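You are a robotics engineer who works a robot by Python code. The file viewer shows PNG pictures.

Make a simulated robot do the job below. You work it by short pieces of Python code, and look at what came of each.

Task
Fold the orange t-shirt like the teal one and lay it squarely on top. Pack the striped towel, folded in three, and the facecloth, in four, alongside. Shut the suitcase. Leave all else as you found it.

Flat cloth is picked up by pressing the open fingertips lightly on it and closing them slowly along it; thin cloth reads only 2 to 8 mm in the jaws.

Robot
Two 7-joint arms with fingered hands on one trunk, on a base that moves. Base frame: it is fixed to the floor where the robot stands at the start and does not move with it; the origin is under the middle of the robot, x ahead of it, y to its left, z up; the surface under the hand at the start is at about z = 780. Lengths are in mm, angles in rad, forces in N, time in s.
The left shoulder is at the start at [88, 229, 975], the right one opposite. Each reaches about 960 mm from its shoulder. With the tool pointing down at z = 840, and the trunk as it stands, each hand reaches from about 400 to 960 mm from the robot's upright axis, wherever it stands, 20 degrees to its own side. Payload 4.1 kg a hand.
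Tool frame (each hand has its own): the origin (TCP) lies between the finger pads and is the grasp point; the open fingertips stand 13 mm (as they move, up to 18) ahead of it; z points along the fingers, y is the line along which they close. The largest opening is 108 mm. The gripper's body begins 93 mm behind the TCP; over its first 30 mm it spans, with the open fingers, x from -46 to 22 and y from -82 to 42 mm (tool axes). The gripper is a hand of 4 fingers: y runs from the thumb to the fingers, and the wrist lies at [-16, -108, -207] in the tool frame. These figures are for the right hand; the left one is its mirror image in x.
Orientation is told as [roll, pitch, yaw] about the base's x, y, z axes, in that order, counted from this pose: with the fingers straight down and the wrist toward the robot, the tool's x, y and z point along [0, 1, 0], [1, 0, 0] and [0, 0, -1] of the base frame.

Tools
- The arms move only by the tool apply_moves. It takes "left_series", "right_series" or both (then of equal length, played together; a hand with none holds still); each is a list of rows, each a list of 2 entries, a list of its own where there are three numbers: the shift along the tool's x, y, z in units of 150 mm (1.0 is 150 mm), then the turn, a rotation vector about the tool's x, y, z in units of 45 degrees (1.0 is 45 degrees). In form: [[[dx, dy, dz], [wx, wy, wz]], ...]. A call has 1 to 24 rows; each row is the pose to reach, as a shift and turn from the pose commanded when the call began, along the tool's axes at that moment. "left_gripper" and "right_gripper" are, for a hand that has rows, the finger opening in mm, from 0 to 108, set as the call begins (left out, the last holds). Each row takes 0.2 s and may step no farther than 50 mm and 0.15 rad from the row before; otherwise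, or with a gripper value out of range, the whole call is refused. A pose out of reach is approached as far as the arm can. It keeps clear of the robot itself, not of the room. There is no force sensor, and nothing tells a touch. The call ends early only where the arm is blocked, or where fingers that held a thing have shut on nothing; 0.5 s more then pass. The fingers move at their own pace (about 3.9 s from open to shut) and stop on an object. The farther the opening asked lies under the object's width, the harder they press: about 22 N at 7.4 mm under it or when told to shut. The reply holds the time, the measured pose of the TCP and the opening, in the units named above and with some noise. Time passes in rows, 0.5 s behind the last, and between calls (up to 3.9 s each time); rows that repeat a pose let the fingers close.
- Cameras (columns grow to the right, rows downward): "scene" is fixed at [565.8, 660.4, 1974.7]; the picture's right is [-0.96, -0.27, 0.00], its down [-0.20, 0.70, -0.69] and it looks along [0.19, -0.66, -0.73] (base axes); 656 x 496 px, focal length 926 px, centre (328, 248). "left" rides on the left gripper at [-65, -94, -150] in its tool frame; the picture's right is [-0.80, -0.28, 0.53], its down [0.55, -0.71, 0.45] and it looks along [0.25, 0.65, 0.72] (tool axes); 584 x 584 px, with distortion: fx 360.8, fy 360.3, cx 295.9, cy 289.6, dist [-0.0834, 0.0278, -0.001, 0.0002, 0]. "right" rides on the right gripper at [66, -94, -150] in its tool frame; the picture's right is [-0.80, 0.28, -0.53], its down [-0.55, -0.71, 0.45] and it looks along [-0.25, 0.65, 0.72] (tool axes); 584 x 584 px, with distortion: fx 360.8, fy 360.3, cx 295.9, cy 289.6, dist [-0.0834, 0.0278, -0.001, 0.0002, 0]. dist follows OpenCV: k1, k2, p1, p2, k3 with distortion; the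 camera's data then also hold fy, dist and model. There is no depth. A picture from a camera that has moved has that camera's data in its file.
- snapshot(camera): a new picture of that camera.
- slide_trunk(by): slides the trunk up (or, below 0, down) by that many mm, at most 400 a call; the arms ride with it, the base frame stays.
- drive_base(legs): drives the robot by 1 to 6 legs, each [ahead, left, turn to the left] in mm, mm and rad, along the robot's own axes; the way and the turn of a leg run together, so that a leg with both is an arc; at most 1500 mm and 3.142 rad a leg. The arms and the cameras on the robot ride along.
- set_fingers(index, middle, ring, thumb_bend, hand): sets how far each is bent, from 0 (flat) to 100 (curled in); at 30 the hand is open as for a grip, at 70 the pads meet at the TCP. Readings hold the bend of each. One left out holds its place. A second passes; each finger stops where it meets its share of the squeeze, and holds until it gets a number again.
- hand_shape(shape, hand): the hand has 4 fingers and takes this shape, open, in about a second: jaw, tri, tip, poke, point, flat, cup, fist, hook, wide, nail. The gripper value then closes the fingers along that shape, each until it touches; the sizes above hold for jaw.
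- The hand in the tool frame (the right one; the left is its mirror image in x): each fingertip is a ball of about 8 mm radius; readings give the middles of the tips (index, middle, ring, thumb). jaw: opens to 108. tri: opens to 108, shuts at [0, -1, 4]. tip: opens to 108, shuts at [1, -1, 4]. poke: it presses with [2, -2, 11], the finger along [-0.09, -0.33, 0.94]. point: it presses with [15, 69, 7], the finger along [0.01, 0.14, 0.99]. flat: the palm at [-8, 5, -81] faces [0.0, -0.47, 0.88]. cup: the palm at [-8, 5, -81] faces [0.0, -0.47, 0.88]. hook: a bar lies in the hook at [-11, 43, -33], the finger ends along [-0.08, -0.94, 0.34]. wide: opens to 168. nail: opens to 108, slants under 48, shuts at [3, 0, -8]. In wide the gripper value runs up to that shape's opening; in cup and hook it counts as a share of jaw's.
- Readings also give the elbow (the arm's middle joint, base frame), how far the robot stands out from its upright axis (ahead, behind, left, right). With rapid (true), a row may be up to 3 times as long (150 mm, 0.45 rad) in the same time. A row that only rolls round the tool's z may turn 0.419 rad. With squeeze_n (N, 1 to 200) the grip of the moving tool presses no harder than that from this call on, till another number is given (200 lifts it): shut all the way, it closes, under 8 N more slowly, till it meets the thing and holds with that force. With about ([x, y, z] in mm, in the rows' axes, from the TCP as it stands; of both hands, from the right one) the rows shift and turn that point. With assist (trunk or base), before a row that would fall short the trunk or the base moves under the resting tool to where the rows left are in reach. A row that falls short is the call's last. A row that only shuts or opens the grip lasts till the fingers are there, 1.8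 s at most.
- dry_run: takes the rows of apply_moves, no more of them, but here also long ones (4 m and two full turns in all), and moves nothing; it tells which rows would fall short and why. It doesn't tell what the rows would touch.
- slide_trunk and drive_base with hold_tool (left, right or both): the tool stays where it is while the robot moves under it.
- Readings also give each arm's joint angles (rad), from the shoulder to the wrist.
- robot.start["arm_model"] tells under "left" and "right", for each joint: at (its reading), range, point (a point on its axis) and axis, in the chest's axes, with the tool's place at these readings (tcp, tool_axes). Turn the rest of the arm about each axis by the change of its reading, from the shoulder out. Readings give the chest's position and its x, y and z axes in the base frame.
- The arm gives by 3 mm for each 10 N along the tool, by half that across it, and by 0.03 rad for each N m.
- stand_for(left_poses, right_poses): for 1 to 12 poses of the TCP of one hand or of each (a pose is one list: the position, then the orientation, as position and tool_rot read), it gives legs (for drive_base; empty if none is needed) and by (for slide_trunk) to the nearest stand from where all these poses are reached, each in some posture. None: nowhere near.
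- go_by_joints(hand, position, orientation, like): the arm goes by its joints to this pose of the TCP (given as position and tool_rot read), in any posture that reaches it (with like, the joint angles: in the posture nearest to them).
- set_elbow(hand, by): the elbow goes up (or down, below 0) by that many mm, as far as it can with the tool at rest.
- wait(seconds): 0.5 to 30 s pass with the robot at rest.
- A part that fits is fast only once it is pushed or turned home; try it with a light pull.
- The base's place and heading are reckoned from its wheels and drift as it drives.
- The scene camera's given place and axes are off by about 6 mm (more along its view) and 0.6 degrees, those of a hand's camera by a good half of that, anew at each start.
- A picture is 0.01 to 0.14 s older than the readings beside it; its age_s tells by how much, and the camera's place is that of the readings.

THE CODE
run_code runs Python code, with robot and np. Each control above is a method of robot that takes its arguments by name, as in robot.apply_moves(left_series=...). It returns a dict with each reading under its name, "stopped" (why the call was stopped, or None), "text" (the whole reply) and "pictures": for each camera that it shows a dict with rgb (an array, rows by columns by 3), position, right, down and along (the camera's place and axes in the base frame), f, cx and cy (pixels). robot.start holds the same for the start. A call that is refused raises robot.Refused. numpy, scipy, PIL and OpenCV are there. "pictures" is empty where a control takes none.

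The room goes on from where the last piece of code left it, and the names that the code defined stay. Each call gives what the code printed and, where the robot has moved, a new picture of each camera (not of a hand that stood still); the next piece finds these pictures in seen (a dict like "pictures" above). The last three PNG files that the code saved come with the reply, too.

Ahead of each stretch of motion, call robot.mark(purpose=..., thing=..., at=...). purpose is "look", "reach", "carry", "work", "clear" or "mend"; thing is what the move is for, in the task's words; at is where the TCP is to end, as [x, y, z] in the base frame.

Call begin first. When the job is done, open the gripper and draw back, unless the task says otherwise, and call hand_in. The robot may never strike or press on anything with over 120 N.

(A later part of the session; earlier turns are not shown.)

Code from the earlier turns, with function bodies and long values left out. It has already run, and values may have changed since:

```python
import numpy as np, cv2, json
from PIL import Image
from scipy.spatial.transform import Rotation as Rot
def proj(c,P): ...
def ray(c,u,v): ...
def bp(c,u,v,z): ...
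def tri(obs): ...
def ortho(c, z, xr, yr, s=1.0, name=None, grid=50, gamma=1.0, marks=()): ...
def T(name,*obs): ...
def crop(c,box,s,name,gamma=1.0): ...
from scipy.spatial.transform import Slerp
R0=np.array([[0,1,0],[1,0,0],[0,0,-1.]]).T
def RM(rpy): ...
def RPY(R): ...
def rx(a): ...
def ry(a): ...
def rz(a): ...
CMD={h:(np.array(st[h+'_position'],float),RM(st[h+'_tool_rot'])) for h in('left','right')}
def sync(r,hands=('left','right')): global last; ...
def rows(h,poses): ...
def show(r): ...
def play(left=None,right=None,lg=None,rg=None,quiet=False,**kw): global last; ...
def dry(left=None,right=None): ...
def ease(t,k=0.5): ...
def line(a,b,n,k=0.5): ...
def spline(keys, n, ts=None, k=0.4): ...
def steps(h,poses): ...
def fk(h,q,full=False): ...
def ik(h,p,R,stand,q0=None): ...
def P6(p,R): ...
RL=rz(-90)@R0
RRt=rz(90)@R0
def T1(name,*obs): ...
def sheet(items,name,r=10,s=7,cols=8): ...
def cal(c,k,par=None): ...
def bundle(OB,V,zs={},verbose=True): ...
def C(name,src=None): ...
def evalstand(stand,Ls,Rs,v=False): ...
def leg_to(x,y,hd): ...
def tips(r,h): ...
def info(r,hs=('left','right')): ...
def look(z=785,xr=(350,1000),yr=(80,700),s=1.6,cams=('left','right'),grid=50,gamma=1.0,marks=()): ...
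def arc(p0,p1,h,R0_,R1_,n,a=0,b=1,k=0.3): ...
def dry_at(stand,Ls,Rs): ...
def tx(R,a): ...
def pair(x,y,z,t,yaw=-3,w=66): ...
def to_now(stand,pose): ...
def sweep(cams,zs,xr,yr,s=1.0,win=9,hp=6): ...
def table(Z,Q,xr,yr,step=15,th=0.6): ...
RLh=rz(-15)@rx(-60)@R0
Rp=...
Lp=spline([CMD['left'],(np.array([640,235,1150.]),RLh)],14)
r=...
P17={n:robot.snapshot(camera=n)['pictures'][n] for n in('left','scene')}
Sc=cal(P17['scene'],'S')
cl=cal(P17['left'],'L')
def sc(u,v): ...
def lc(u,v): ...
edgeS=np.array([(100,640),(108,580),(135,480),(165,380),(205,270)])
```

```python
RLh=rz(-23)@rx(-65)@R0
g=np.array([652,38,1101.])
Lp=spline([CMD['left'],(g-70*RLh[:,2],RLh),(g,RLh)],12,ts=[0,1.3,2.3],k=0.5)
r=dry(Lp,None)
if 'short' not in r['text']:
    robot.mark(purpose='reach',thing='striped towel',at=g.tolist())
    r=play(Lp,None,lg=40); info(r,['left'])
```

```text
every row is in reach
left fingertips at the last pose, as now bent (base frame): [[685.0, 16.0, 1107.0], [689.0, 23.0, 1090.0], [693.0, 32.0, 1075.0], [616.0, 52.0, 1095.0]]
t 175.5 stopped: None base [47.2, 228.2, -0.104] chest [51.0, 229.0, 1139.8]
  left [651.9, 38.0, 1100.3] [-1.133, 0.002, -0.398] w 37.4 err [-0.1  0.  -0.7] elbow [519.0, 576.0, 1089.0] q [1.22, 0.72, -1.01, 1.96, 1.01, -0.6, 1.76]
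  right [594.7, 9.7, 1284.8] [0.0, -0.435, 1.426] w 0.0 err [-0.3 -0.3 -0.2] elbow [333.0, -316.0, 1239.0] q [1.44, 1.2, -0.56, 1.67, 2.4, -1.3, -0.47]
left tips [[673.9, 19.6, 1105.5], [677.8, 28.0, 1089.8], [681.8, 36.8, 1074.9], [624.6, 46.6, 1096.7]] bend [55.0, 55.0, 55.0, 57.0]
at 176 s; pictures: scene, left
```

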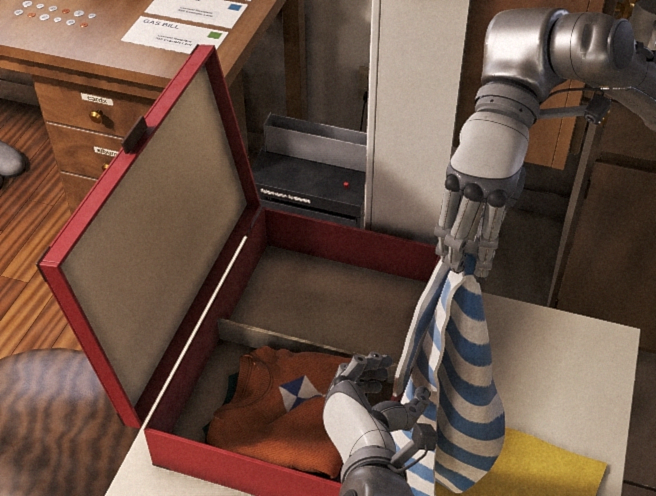

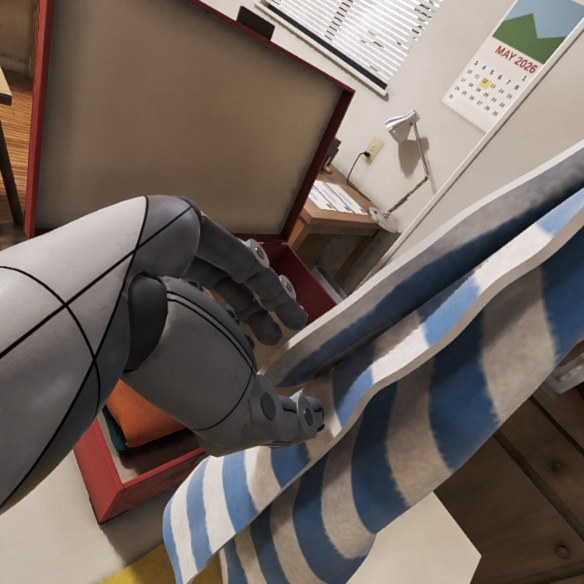

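```python
robot.mark(purpose='work',thing='striped towel',at=[738,165,1235])
r=play([CMD['left']]*8,None,lg=0,squeeze_n=22); info(r,['left'])
Image.fromarray(robot.snapshot(camera='left')['pictures']['left']['rgb']).save('c1.png')
def spread(A1,d1,Rl1,Rr1,n,dist=None,lag=0.0):
    A0=CMD['right'][0]; d0=CMD['left'][0]-A0; d1=np.array(d1,float)
    sl=Slerp([0,1],Rot.from_matrix([CMD['left'][1],Rl1])); sr=Slerp([0,1],Rot.from_matrix([CMD['right'][1],Rr1])); Lp=[];Rp=[]
    for i in range(1,n+1):
        s=min(ease(i/n,0.5),1); s2=min(1,max(0,(s-lag)/(1-lag))); a=A0+(np.array(A1)-A0)*(1-(1-s)**1.5)
        d=d0/np.linalg.norm(d0)*(1-s2)+d1/np.linalg.norm(d1)*s2; d=d/np.linalg.norm(d)*(np.linalg.norm(d0)*(1-s2)+np.linalg.norm(d1)*s2-10*np.sin(np.pi*s2))
        Lp.append((a+d,sl(s2).as_matrix())); Rp.append((a,sr(s).as_matrix()))
    return Lp,Rp
RLt=ry(-15)@RL
Lp,Rp=spread([545,165,1235],[193,0,0],rx(-20)@RLt,rx(15)@RRt,20,lag=0.1)
print(steps('left',Lp),steps('right',Rp))
r=dry(Lp,Rp)
if 'short' not in r['text']:
    r=play(Lp,Rp)
```

```text
t 179.4 stopped: None base [47.2, 228.2, -0.104] chest [51.0, 228.9, 1139.8]
  left [651.9, 37.9, 1100.2] [-1.133, 0.002, -0.398] w 0.0 err [-0.1 -0.1 -0.8] elbow [519.0, 576.0, 1089.0] q [1.22, 0.72, -1.01, 1.96, 1.01, -0.6, 1.76]
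  right [594.8, 9.6, 1284.8] [0.0, -0.435, 1.426] w 0.0 err [-0.2 -0.4 -0.2] elbow [333.0, -316.0, 1239.0] q [1.44, 1.2, -0.56, 1.67, 2.4, -1.3, -0.47]
left tips [[652.3, 27.9, 1108.7], [655.4, 38.5, 1087.2], [656.7, 48.2, 1076.3], [642.9, 36.8, 1099.3]] bend [69.0, 71.0, 72.0, 70.0]
(np.float64(16.6), 0.115) (np.float64(12.7), 0.014)
every row is in reach
left fingertips at the last pose, as now bent (base frame): [[728.0, 159.0, 1228.0], [750.0, 162.0, 1235.0], [764.0, 167.0, 1241.0], [738.0, 171.0, 1228.0]]
right fingertips at the last pose, as now bent (base frame): [[533.0, 170.0, 1230.0], [558.0, 168.0, 1230.0], [571.0, 163.0, 1234.0], [543.0, 161.0, 1229.0]]
t 184.7 stopped: None base [47.2, 228.2, -0.104] chest [51.2, 229.9, 1140.4]
  left [737.2, 164.8, 1233.8] [0.265, -0.351, -1.571] w 0.0 err [-0.8 -0.2 -1.2] elbow [511.0, 590.0, 1244.0] q [1.59, 0.88, -0.86, 1.62, 1.85, -1.0, -0.36]
  right [545.0, 165.6, 1234.7] [-0.002, -0.26, 1.569] w 0.0 err [ 0.   0.6 -0.3] elbow [394.0, -254.0, 1258.0] q [1.59, 1.0, -0.73, 1.93, 2.23, -1.16, -0.24]
at 185 s; pictures: scene, right, left, c1.png
```

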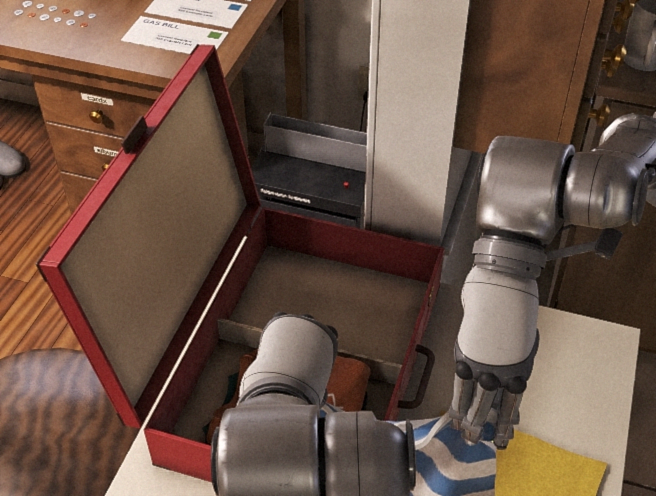

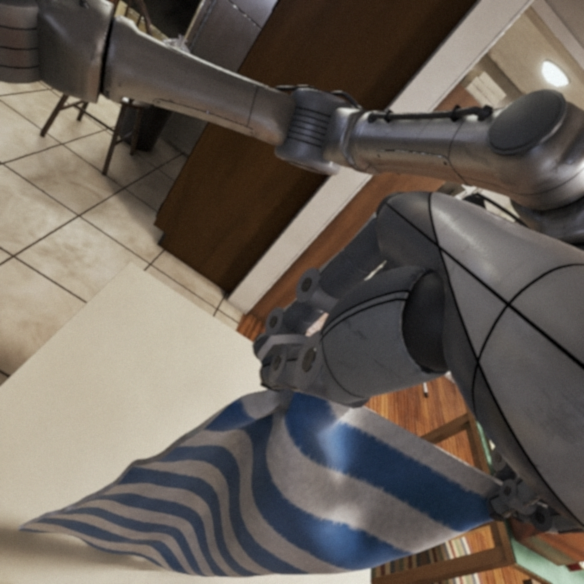

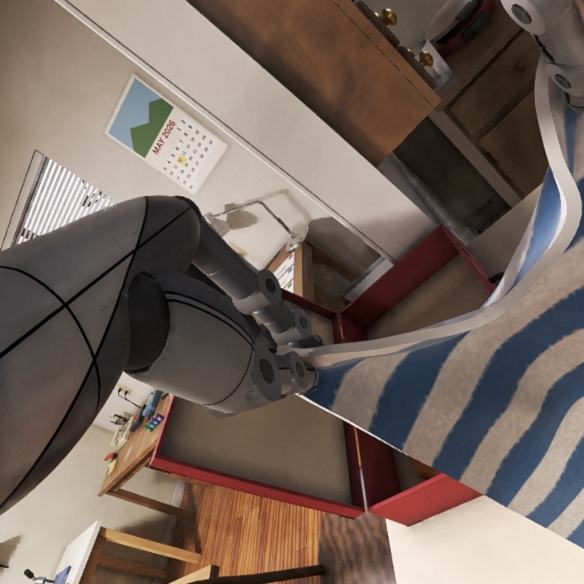

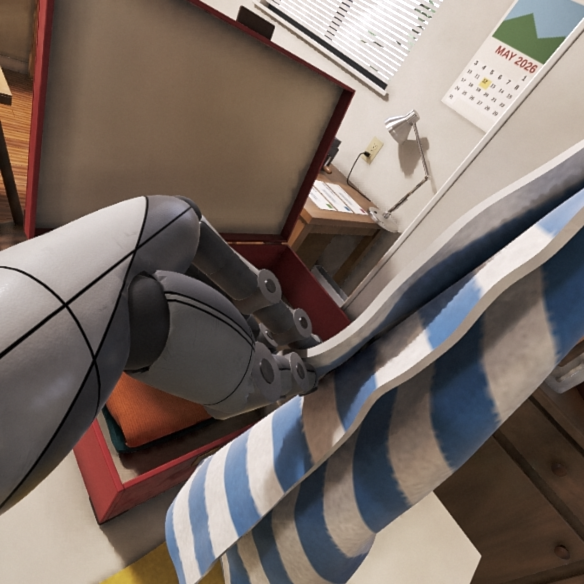

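```python
cl,cr=C('left'),C('right')
for z in(800,820,840): print(z,bp(cr,22,528,z).round(),bp(cr,250,577,z).round())
for z in(1190,1210,1225): print(z,[bp(cl,u,v,z).round().tolist() for u,v in[(400,345),(490,315),(570,220),(545,100)]])
for z in(900,1000,1100): print(z,bp(cl,584,555,z).round())
```

```text
800 [485. 157. 800.] [790. 196. 800.]
820 [485. 153. 820.] [779. 190. 820.]
840 [485. 149. 840.] [768. 184. 840.]
1190 [[699.0, 156.0, 1190.0], [653.0, 176.0, 1190.0], [603.0, 161.0, 1190.0], [555.0, 72.0, 1190.0]]
1210 [[689.0, 177.0, 1210.0], [650.0, 195.0, 1210.0], [608.0, 182.0, 1210.0], [567.0, 107.0, 1210.0]]
1225 [[682.0, 194.0, 1225.0], [648.0, 209.0, 1225.0], [611.0, 198.0, 1225.0], [576.0, 133.0, 1225.0]]
900 [750. 190. 900.]
1000 [ 722.  216. 1000.]
1100 [ 695.  241. 1100.]
at 185 s; pictures: none, as the robot has not moved
```

```python
keys=[(195,1195,0,0),(320,1065,-8,0),(440,950,-10,0),(490,900,-10,0)]
Lp=spline([CMD['left']]+[(np.array([750,y,z],float),rx(a)@RLt) for y,z,a,_ in keys],22)
Rp=spline([CMD['right']]+[(np.array([543,y,z],float),rx(a)@RRt) for y,z,a,_ in keys],22)
print(steps('left',Lp),steps('right',Rp))
r=dry(Lp,Rp)
if 'short' not in r['text']:
    robot.mark(purpose='work',thing='striped towel',at=[750,350,805])
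    r=play(Lp,Rp)
    P18=look(785,(420,860),(80,560),2,grid=20)
```

```text
(np.float64(33.6), 0.071) (np.float64(30.6), 0.062)
every row is in reach
left fingertips at the last pose, as now bent (base frame): [[741.0, 485.0, 892.0], [763.0, 488.0, 899.0], [776.0, 491.0, 906.0], [750.0, 497.0, 894.0]]
right fingertips at the last pose, as now bent (base frame): [[532.0, 493.0, 893.0], [557.0, 490.0, 894.0], [570.0, 488.0, 899.0], [542.0, 483.0, 896.0]]
t 193.2 stopped: None base [47.2, 228.2, -0.102] chest [51.2, 232.9, 1141.2]
  left [750.7, 489.4, 899.4] [0.265, -0.174, -1.569] w 0.0 err [ 0.7 -0.6 -0.6] elbow [391.0, 760.0, 1115.0] q [0.91, 1.26, -0.84, 1.64, 2.07, -0.94, -1.18]
  right [543.5, 489.5, 899.6] [-0.003, 0.173, 1.567] w 0.0 err [ 0.5 -0.5 -0.4] elbow [486.0, 81.0, 1162.0] q [1.66, 0.05, -1.38, 1.5, 1.52, -0.97, 0.11]
at 193 s; pictures: scene, right, left, o1.png, o2.png
```

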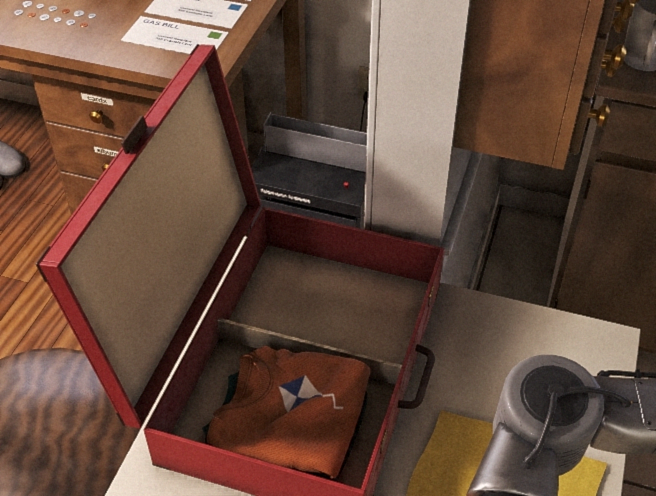

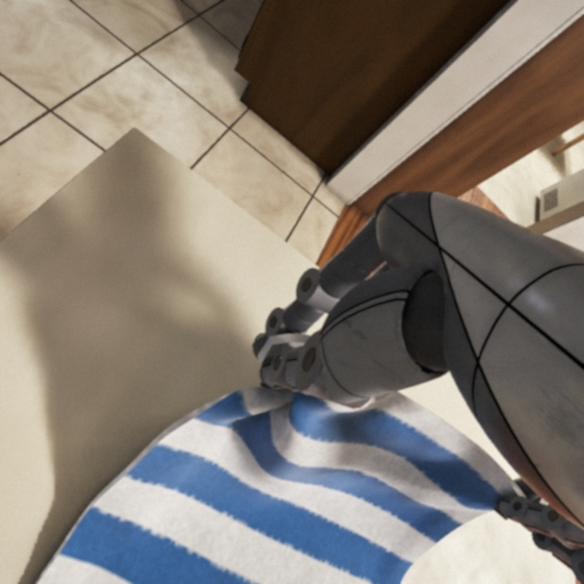

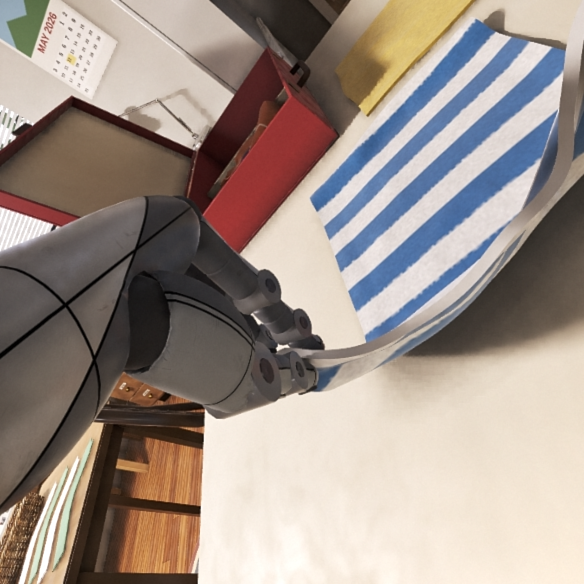

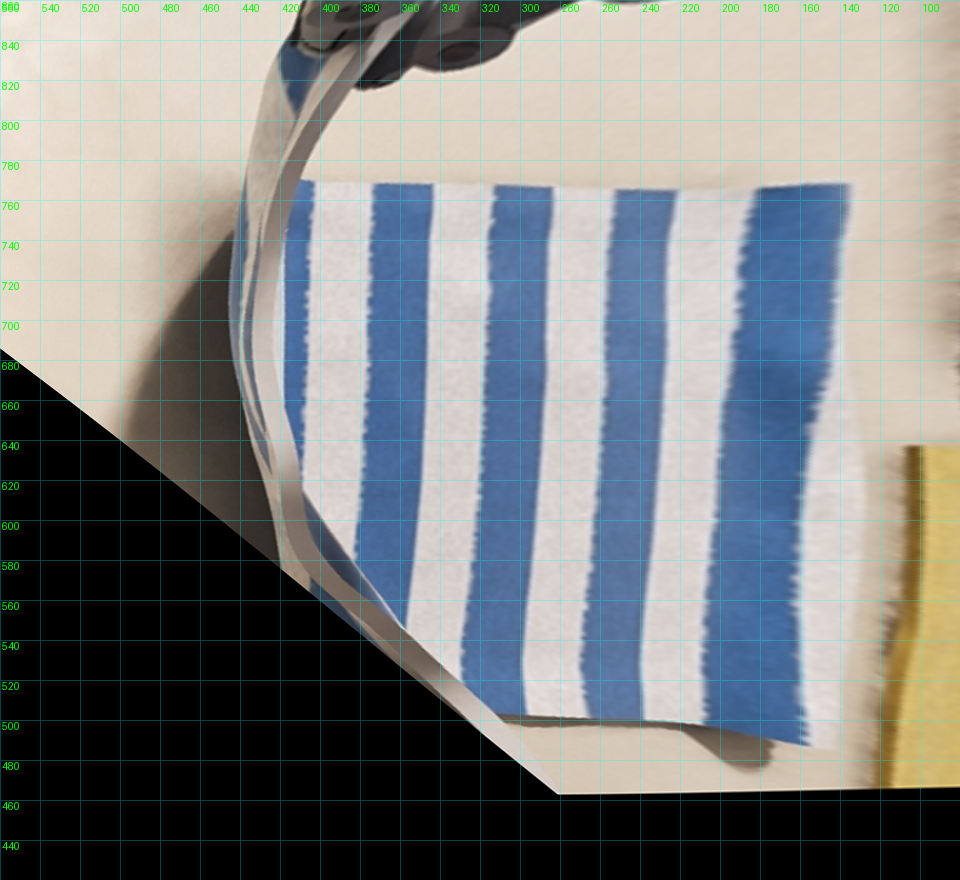

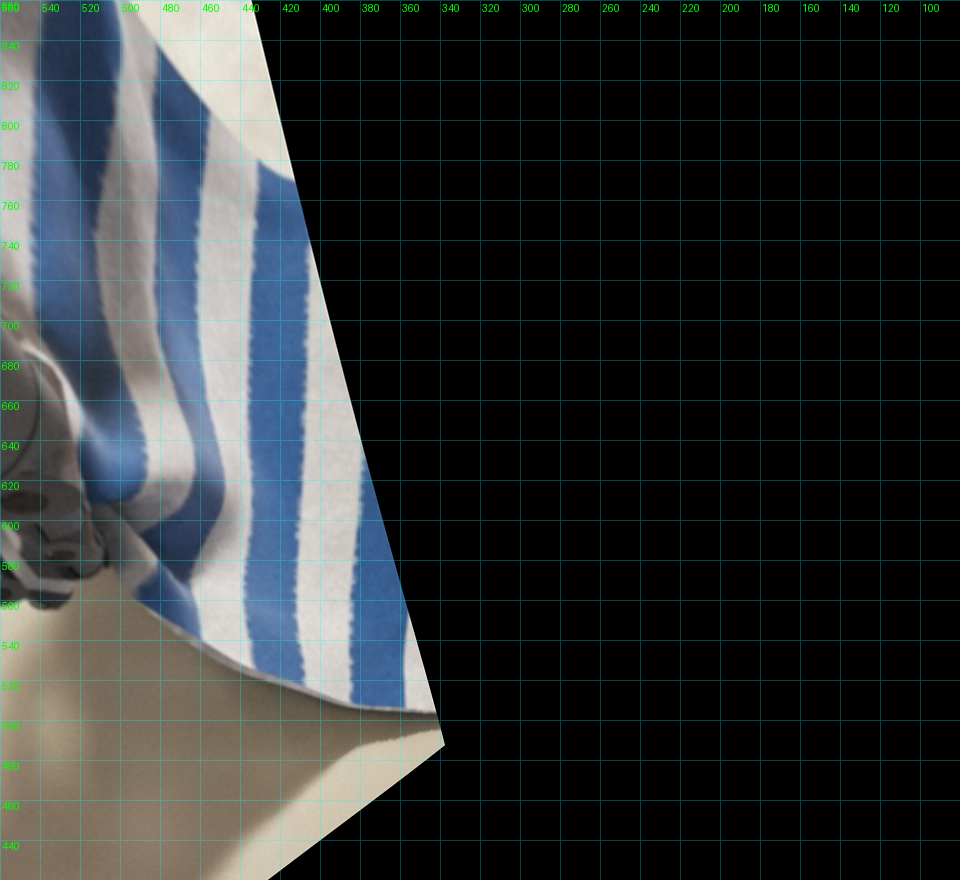

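```python
robot.mark(purpose='work',thing='striped towel',at=[750,590,880])
Lp=spline([CMD['left'],(np.array([751,590,880.]),rx(-15)@RLt)],10)
Rp=spline([CMD['right'],(np.array([531,540,890.]),rx(-10)@RRt),(np.array([527,585,880.]),rx(-10)@RRt)],10)
r=dry(Lp,Rp)
if 'short' not in r['text']:
    r=play(Lp,Rp)
    P18=look(785,(420,860),(120,640),2,grid=20)
```

```text
right hand would fall short: row 7, 8, 9, 10 (row 7: the arm would meet the robot's body; short by 9.0 mm and 0.0 rad; no clear posture reaches the last pose from here; it does with the base 71.0 mm ahead and 71.0 to the left; it does with the tool turned by [0.192, 0.175, -0.035] rad about the base axes; with assist the robot looks for a place from which the rows are in reach)
left fingertips at the last pose, as now bent (base frame): [[742.0, 584.0, 873.0], [764.0, 588.0, 879.0], [777.0, 592.0, 886.0], [751.0, 597.0, 873.0]]
right fingertips at the last pose, as now bent (base frame): [[516.0, 588.0, 873.0], [541.0, 585.0, 874.0], [554.0, 583.0, 879.0], [526.0, 578.0, 876.0]]
at 193 s; pictures: scene
```

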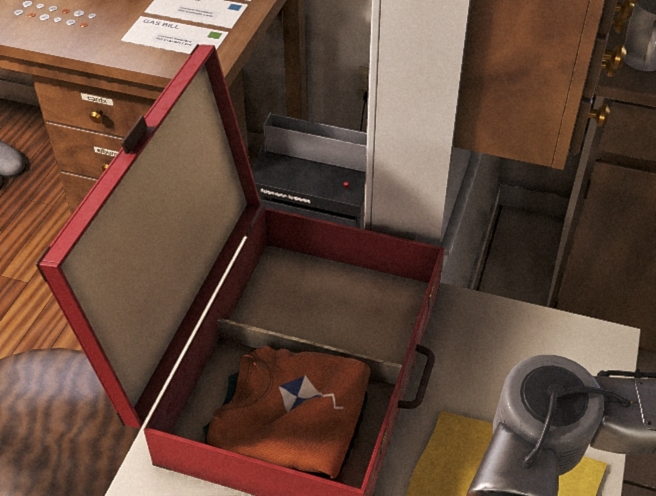

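```python
Lp=spline([CMD['left'],(np.array([753,588,880.]),rx(-10)@RLt)],10)
Rp=spline([CMD['right'],(np.array([533,538,890.]),rx(3)@RRt),(np.array([530,585,880.]),rx(12)@RRt)],10)
r=dry(Lp,Rp)
if 'short' not in r['text']:
    r=play(Lp,Rp)
    P18=look(785,(420,860),(120,640),2,grid=20)
```

```text
every row is in reach
left fingertips at the last pose, as now bent (base frame): [[744.0, 583.0, 872.0], [766.0, 586.0, 879.0], [779.0, 589.0, 886.0], [753.0, 595.0, 874.0]]
right fingertips at the last pose, as now bent (base frame): [[519.0, 590.0, 875.0], [544.0, 587.0, 874.0], [557.0, 583.0, 878.0], [529.0, 580.0, 874.0]]
t 195.8 stopped: None base [47.2, 228.2, -0.104] chest [51.1, 233.7, 1140.0]
  left [753.6, 587.5, 879.2] [0.265, -0.176, -1.569] w 0.0 err [ 0.6 -0.5 -0.8] elbow [373.0, 772.0, 1109.0] q [0.83, 1.3, -0.76, 1.42, 2.2, -1.1, -1.45]
  right [531.1, 585.3, 878.6] [-0.002, -0.203, 1.571] w 0.0 err [ 1.1  0.3 -1.4] elbow [477.0, 100.0, 1109.0] q [1.54, -0.04, -1.44, 1.43, 1.33, -0.57, 0.17]
at 196 s; pictures: scene, right, left, o1.png, o2.png
```

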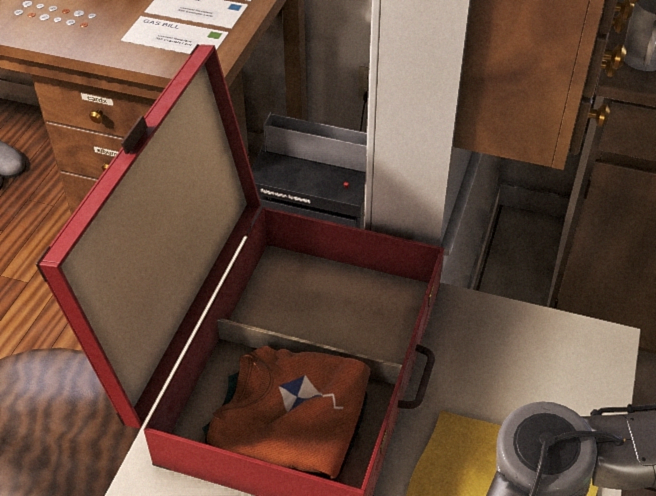

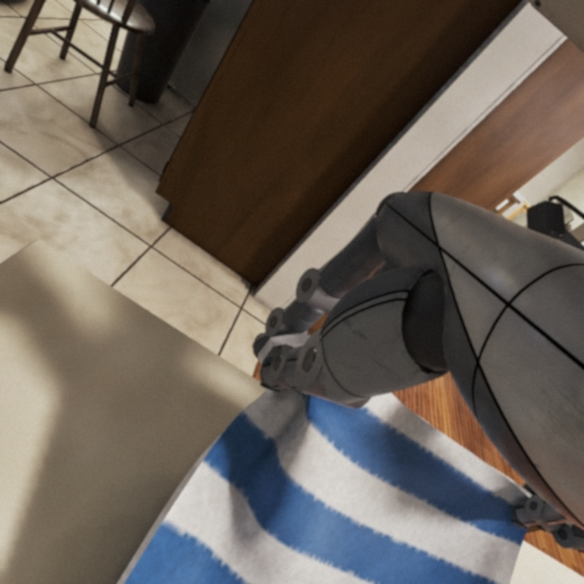

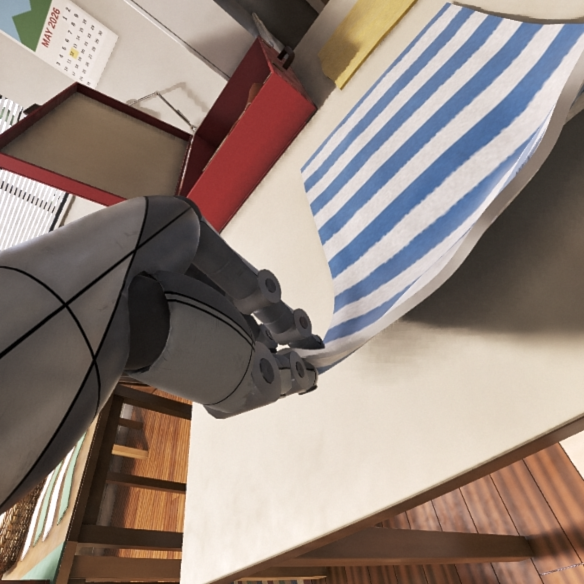

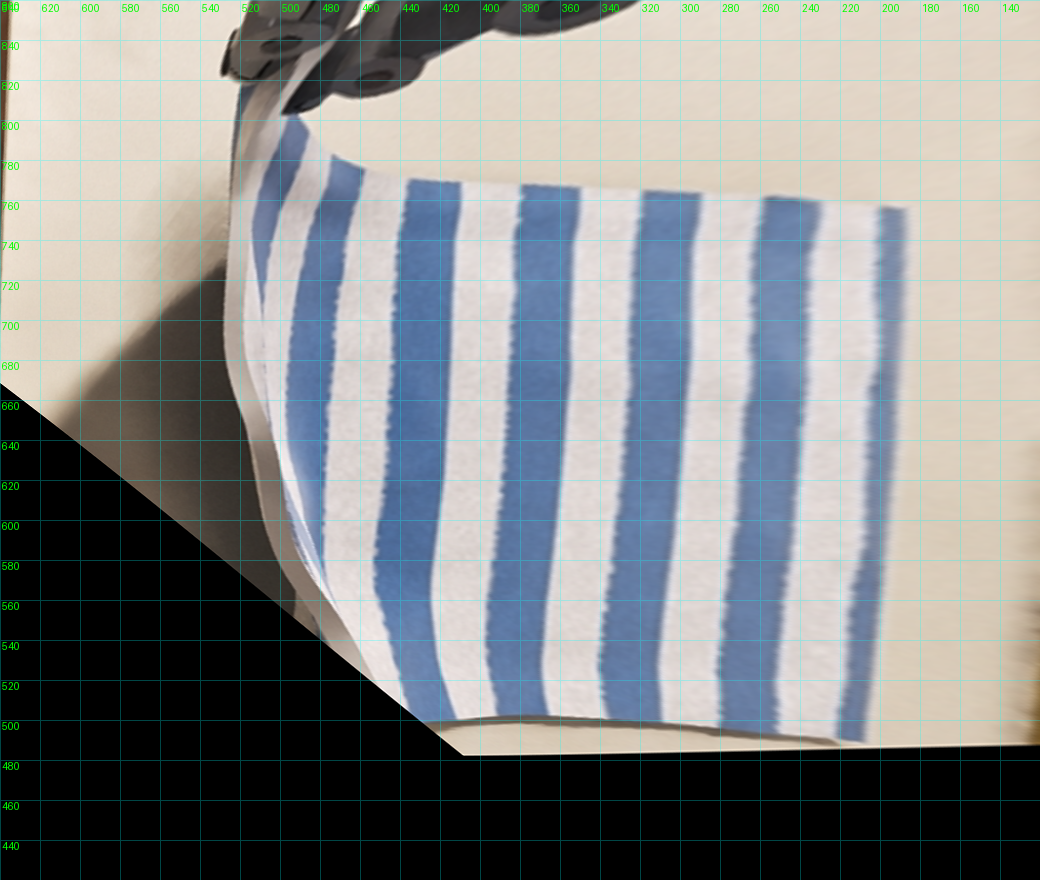

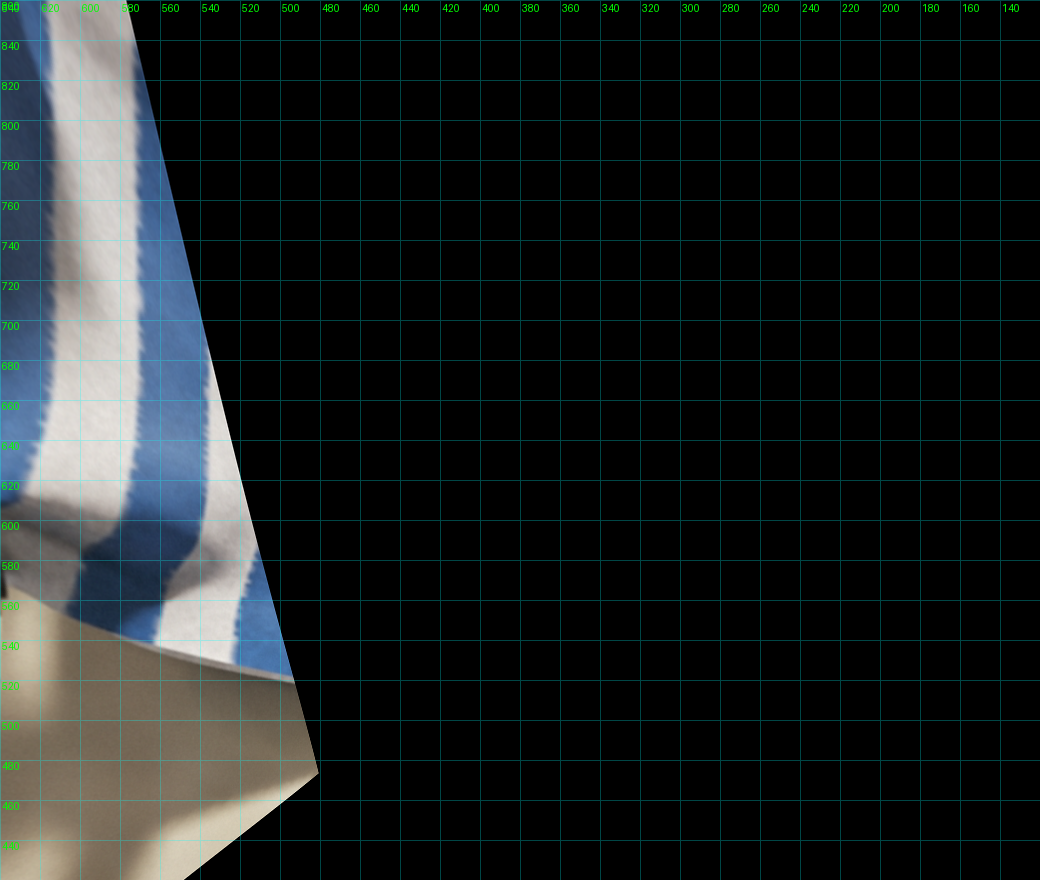

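```python
Lp=spline([CMD['left'],(np.array([755,495,897.]),rx(5)@RLt),(np.array([752,410,860.]),rx(18)@RLt),(np.array([750,368,810.]),rx(25)@RLt)],16)
Rp=spline([CMD['right'],(np.array([530,512,885.]),rx(16)@RRt),(np.array([526,445,852.]),rx(22)@RRt),(np.array([524,408,810.]),rx(25)@RRt)],16)
r=dry(Lp,Rp)
if 'short' not in r['text']:
    robot.mark(purpose='work',thing='striped towel',at=[750,368,810])
    r=play(Lp,Rp)
    P19=look(790,(420,860),(120,640),2,grid=20)
```

```text
every row is in reach
left fingertips at the last pose, as now bent (base frame): [[741.0, 367.0, 801.0], [763.0, 366.0, 808.0], [777.0, 365.0, 816.0], [751.0, 377.0, 809.0]]
right fingertips at the last pose, as now bent (base frame): [[513.0, 414.0, 806.0], [538.0, 412.0, 805.0], [551.0, 406.0, 808.0], [523.0, 404.0, 803.0]]
t 200.1 stopped: None base [47.2, 228.2, -0.104] chest [51.2, 231.4, 1141.4]
  left [750.9, 367.5, 810.0] [0.262, 0.436, -1.567] w 0.0 err [ 0.9 -0.5  0. ] elbow [490.0, 640.0, 1089.0] q [1.15, 0.9, -1.26, 1.73, 1.27, -1.14, -0.51]
  right [524.5, 407.6, 809.4] [0.0, -0.435, 1.571] w 0.0 err [ 0.5 -0.4 -0.6] elbow [455.0, -107.0, 1011.0] q [1.15, 0.41, -1.49, 1.87, 1.03, -0.34, 0.11]
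at 200 s; pictures: scene, right, left, o1.png, o2.png
```

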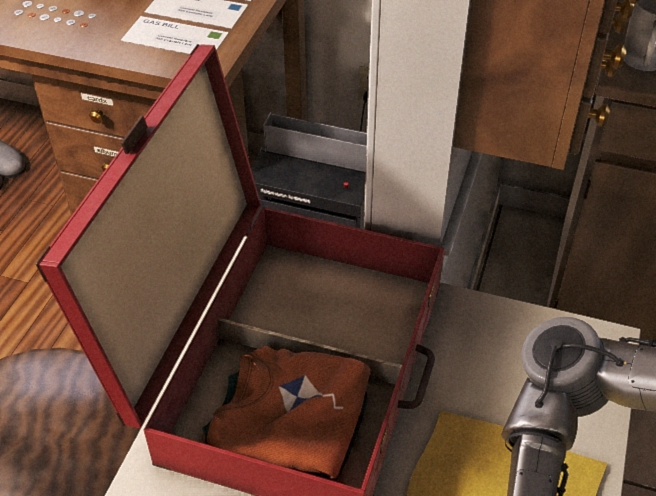

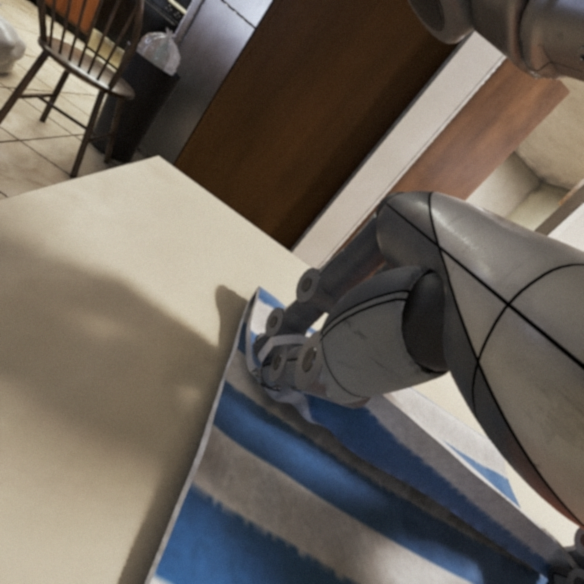

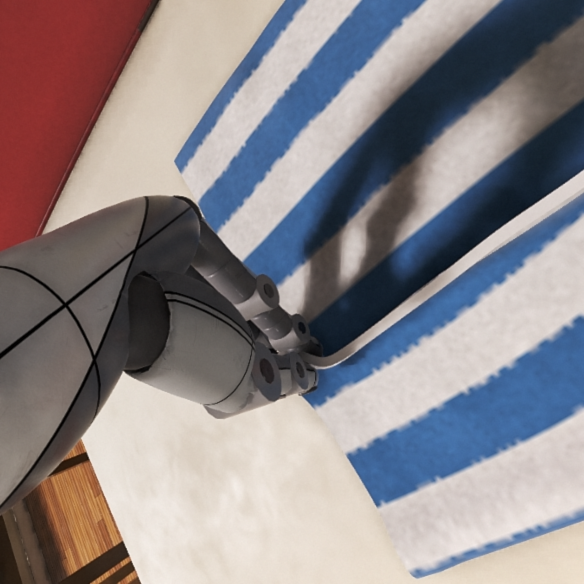

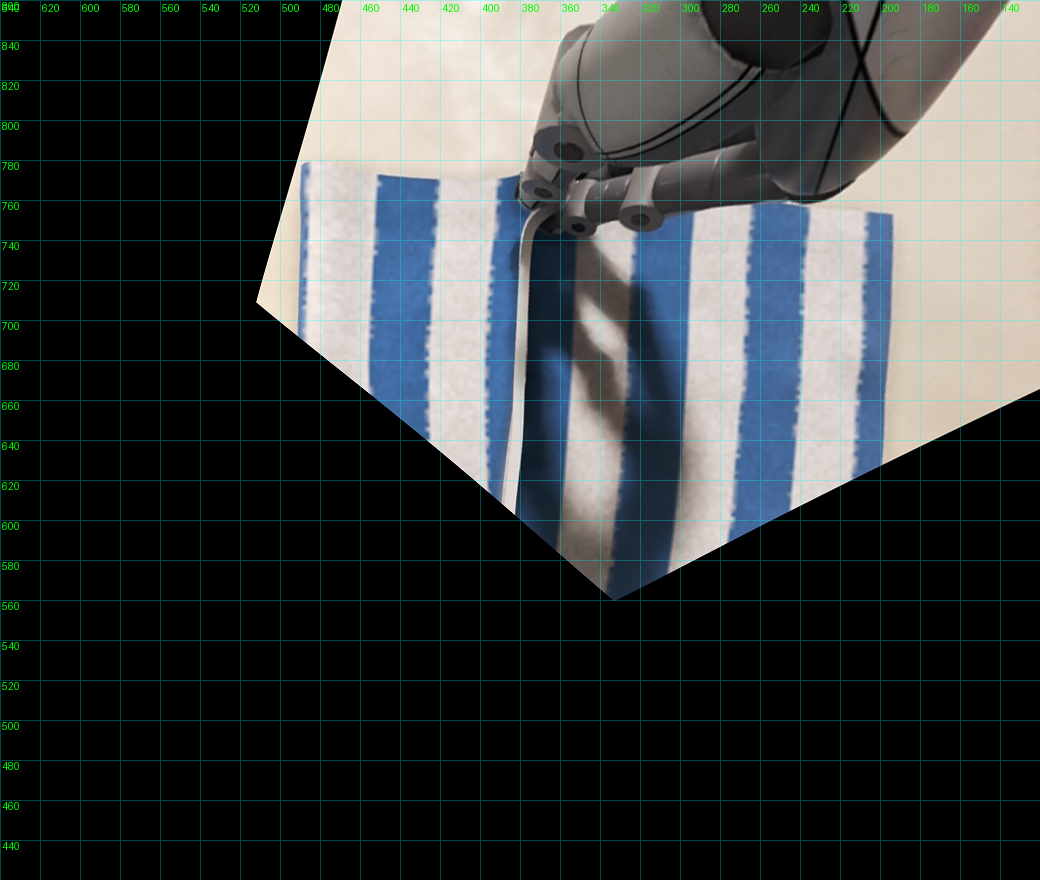

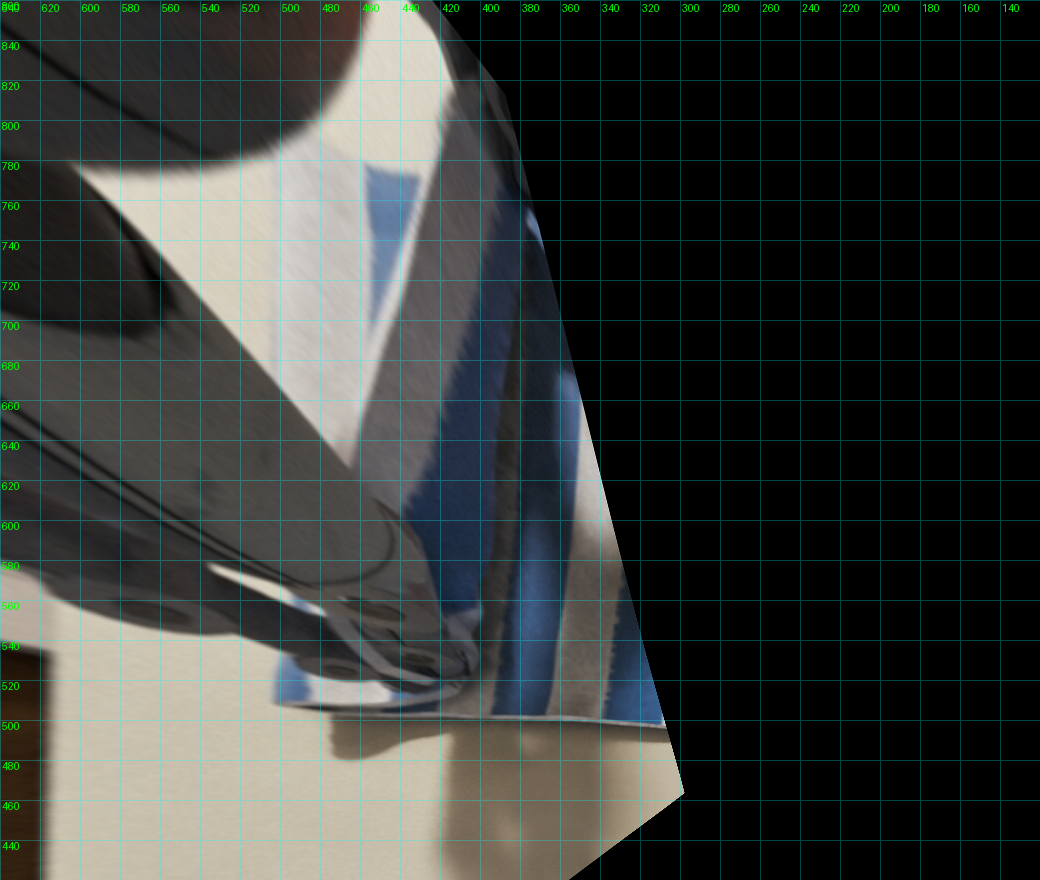

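```python
pl,pr=CMD['left'][0],CMD['right'][0]
robot.mark(purpose='clear',thing='striped towel',at=[745,230,930])
r=play(line(CMD['left'],(pl+[0,2,0],CMD['left'][1]),5),line(CMD['right'],(pr+[0,12,0],CMD['right'][1]),5),lg=30,rg=30,quiet=True)
pl,pr=CMD['left'][0],CMD['right'][0]
RLt=ry(-6)@RL
Lp=spline([CMD['left'],(pl+[0,-28,22],CMD['left'][1]),(pl+[0,-70,65],rx(15)@RLt),(np.array([735,250,930.]),RLt)],13)
Rp=spline([CMD['right'],(pr+[0,-30,20],CMD['right'][1]),(pr+[0,-85,55],rx(15)@RRt),(np.array([520,210,930.]),RRt)],13)
r=dry(Lp,Rp)
if 'short' not in r['text']:
    r=play(Lp,Rp,lg=36,rg=36)
    P20=look(785,(420,860),(120,640),2,grid=20)
```

```text
every row is in reach
left fingertips at the last pose, as now bent (base frame): [[727.0, 227.0, 924.0], [746.0, 227.0, 926.0], [762.0, 227.0, 932.0], [737.0, 274.0, 926.0]]
right fingertips at the last pose, as now bent (base frame): [[511.0, 233.0, 925.0], [530.0, 233.0, 925.0], [548.0, 233.0, 928.0], [521.0, 186.0, 926.0]]
t 205.1 stopped: None base [47.2, 228.2, -0.104] chest [51.3, 230.2, 1139.6]
  left [735.4, 250.1, 929.1] [0.106, 0.002, -1.569] w 37.4 err [ 0.4  0.1 -0.9] elbow [504.0, 621.0, 1109.0] q [1.22, 0.86, -1.0, 1.7, 1.64, -1.08, -0.48]
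  right [519.6, 209.9, 928.9] [0.0, -0.002, 1.572] w 35.1 err [-0.4 -0.1 -1.1] elbow [431.0, -215.0, 1229.0] q [1.61, 0.88, -1.54, 2.24, 1.61, -0.64, -0.02]
at 205 s; pictures: scene, right, left, o1.png, o2.png
```

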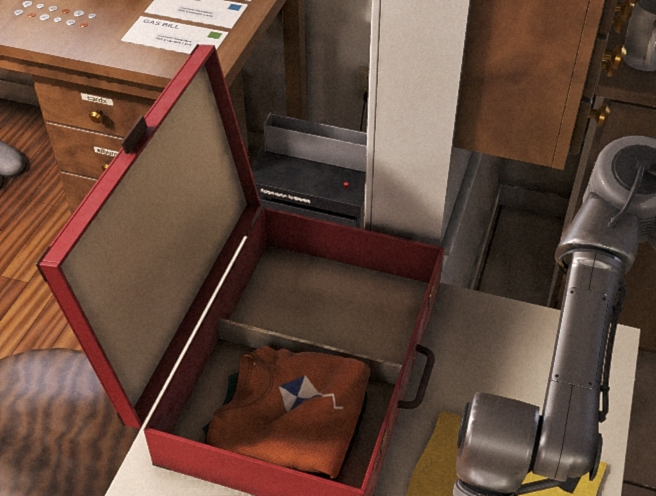

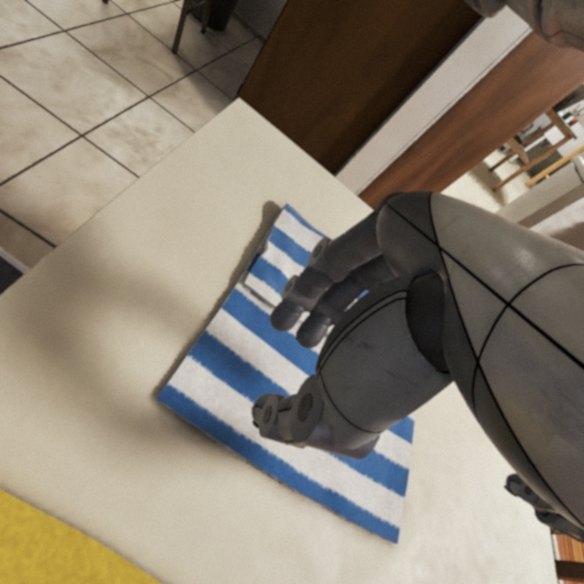

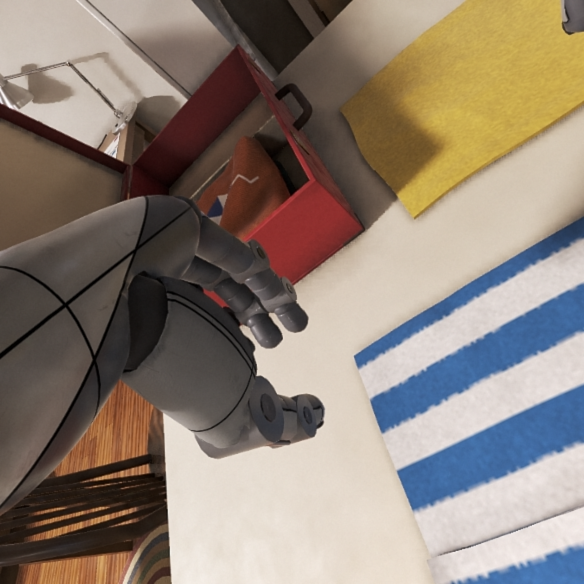

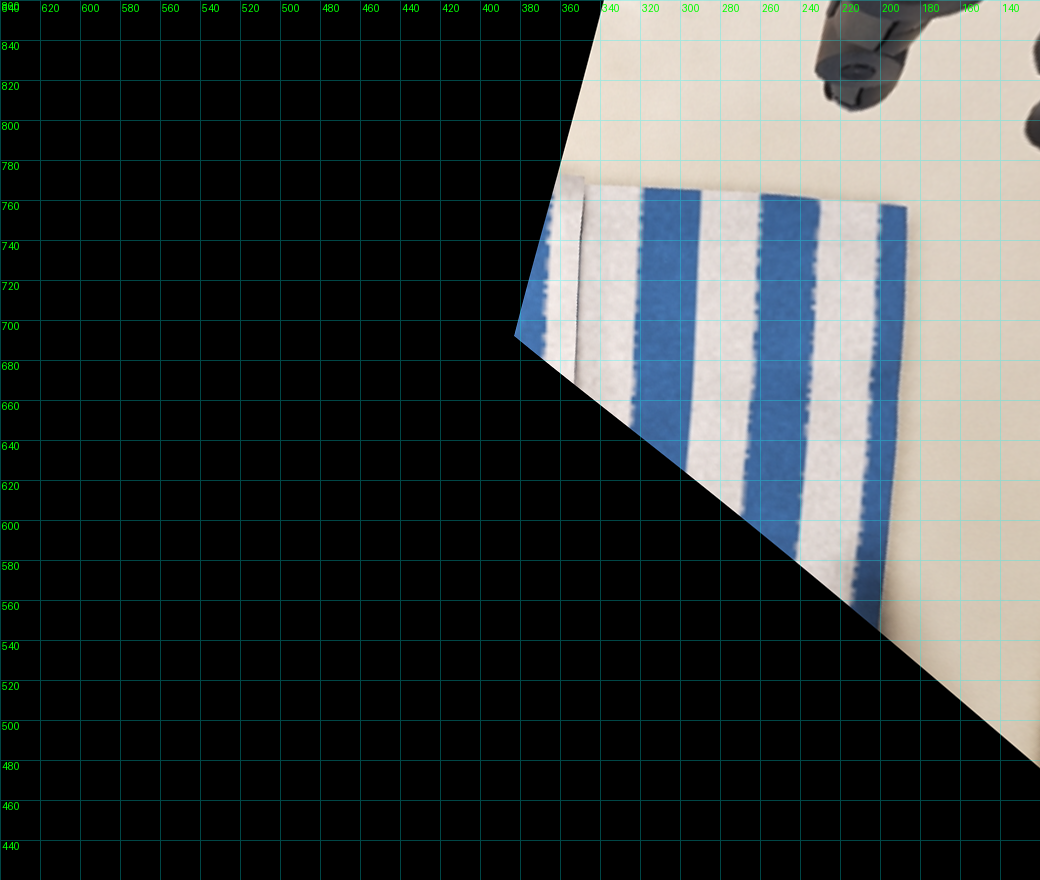

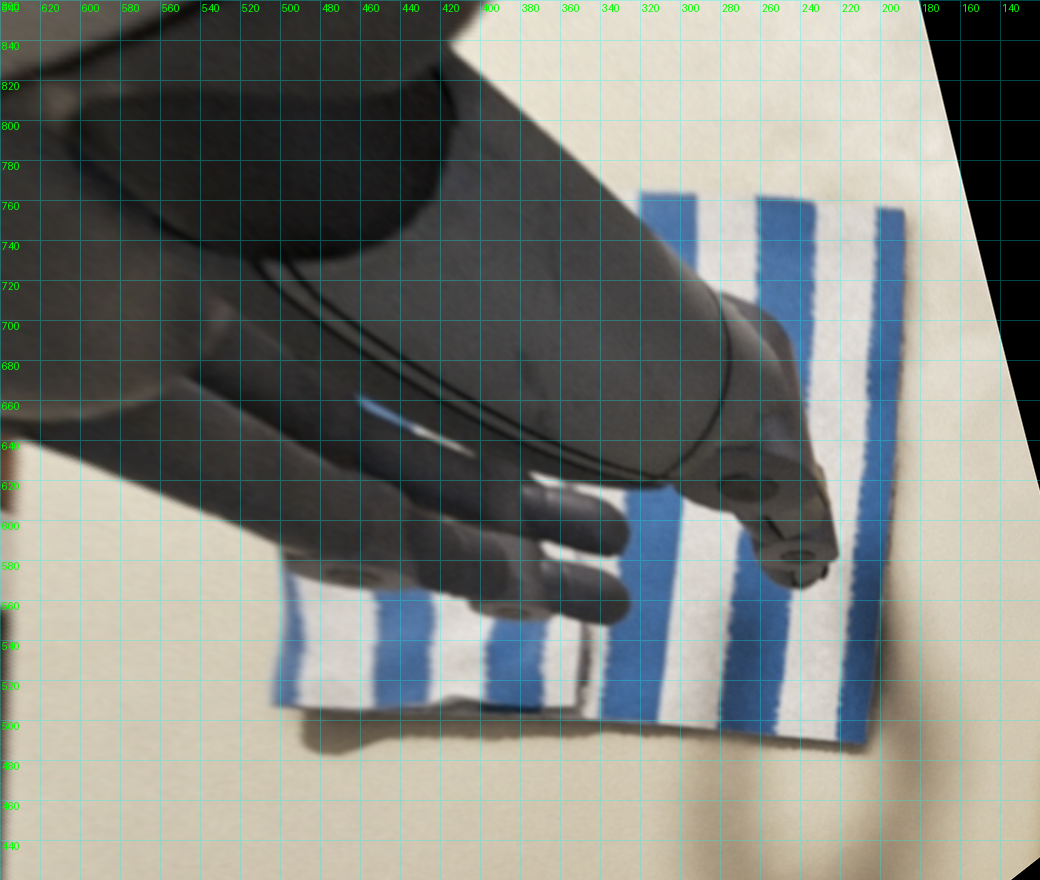

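```python
gl=np.array([734,191,791.5]); gr=np.array([514,208,791.5])
Rl=rx(1)@RL; Rr_=rx(3)@RRt
Lp=spline([CMD['left'],(gl+[0,5,35],Rl),(gl,Rl)],10,ts=[0,1.5,2.5],k=0.6)
Rp=spline([CMD['right'],(gr+[0,0,35],Rr_),(gr,Rr_)],10,ts=[0,1.5,2.5],k=0.6)
r=dry(Lp,Rp)
if 'short' not in r['text']:
    robot.mark(purpose='reach',thing='striped towel',at=gl.tolist())
    r=play(Lp,Rp); info(r)
    robot.mark(purpose='work',thing='striped towel',at=[748,462,820])
    Lp=line(CMD['left'],(gl+[0,17,0],RL),7,0); Rp=line(CMD['right'],(gr+[0,17,0],rx(1)@RRt),7,0)
    r=play(Lp+Lp[-1:],Rp+Rp[-1:],lg=0,rg=0,squeeze_n=22); info(r)
    r=play(line(CMD['left'],(gl+[1,30,40],rx(-3)@RL),4,0.2),line(CMD['right'],(gr+[1,30,40],rx(-3)@RRt),4,0.2))
```

```text
every row is in reach
left fingertips at the last pose, as now bent (base frame): [[725.0, 166.0, 786.0], [744.0, 165.0, 786.0], [761.0, 165.0, 790.0], [736.0, 217.0, 788.0]]
right fingertips at the last pose, as now bent (base frame): [[505.0, 234.0, 788.0], [524.0, 234.0, 788.0], [542.0, 234.0, 791.0], [516.0, 182.0, 786.0]]
t 207.4 stopped: None base [47.2, 228.2, -0.104] chest [49.8, 230.0, 1140.7]
  left [734.1, 189.9, 793.5] [0.005, 0.019, -1.574] w 38.0 err [ 0.1 -1.1  2. ] elbow [515.0, 547.0, 1039.0] q [1.13, 0.61, -1.11, 1.44, 1.58, -1.0, -0.57]
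  right [514.2, 207.7, 794.4] [-0.005, -0.052, 1.574] w 35.7 err [ 0.2 -0.3  2.9] elbow [434.0, -218.0, 1121.0] q [1.34, 0.79, -1.67, 2.15, 1.23, -0.52, 0.02]
left tips [[724.6, 165.6, 789.5], [744.0, 163.9, 789.8], [761.4, 163.8, 793.0], [736.3, 217.0, 790.4]] bend [57.0, 57.0, 57.0, 56.0]
right tips [[504.2, 233.8, 792.6], [524.0, 235.1, 791.7], [541.6, 234.2, 795.0], [515.8, 181.9, 790.1]] bend [57.0, 57.0, 57.0, 57.0]
t 209.5 stopped: None base [47.2, 228.2, -0.104] chest [49.3, 229.9, 1140.5]
  left [734.0, 205.6, 795.4] [0.009, 0.003, -1.576] w 0.0 err [ 0.  -2.4  3.9] elbow [511.0, 562.0, 1038.0] q [1.11, 0.64, -1.09, 1.47, 1.6, -1.0, -0.6]
  right [514.0, 225.1, 794.8] [-0.005, -0.023, 1.576] w 0.3 err [0.  0.1 3.3] elbow [445.0, -200.0, 1118.0] q [1.35, 0.74, -1.66, 2.13, 1.2, -0.56, 0.07]
left tips [[724.7, 199.8, 790.6], [743.7, 201.1, 789.8], [761.4, 205.9, 794.6], [734.4, 218.4, 791.8]] bend [68.0, 70.0, 71.0, 70.0]
right tips [[506.2, 232.0, 791.9], [524.1, 231.8, 790.5], [541.7, 227.7, 793.2], [512.8, 216.2, 791.3]] bend [71.0, 70.0, 71.0, 70.0]
t 210.8 stopped: None base [47.2, 228.2, -0.104] chest [51.3, 230.5, 1140.2]
  left [735.0, 221.0, 831.4] [0.002, -0.052, -1.572] w 0.0 err [ 0.   0.  -0.1] elbow [507.0, 587.0, 1053.0] q [1.12, 0.72, -1.04, 1.53, 1.67, -1.01, -0.6]
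  right [514.9, 238.2, 830.8] [-0.005, 0.051, 1.567] w 0.0 err [-0.1  0.2 -0.7] elbow [458.0, -180.0, 1150.0] q [1.45, 0.71, -1.63, 2.16, 1.26, -0.66, 0.15]
at 211 s; pictures: scene, right, left
```

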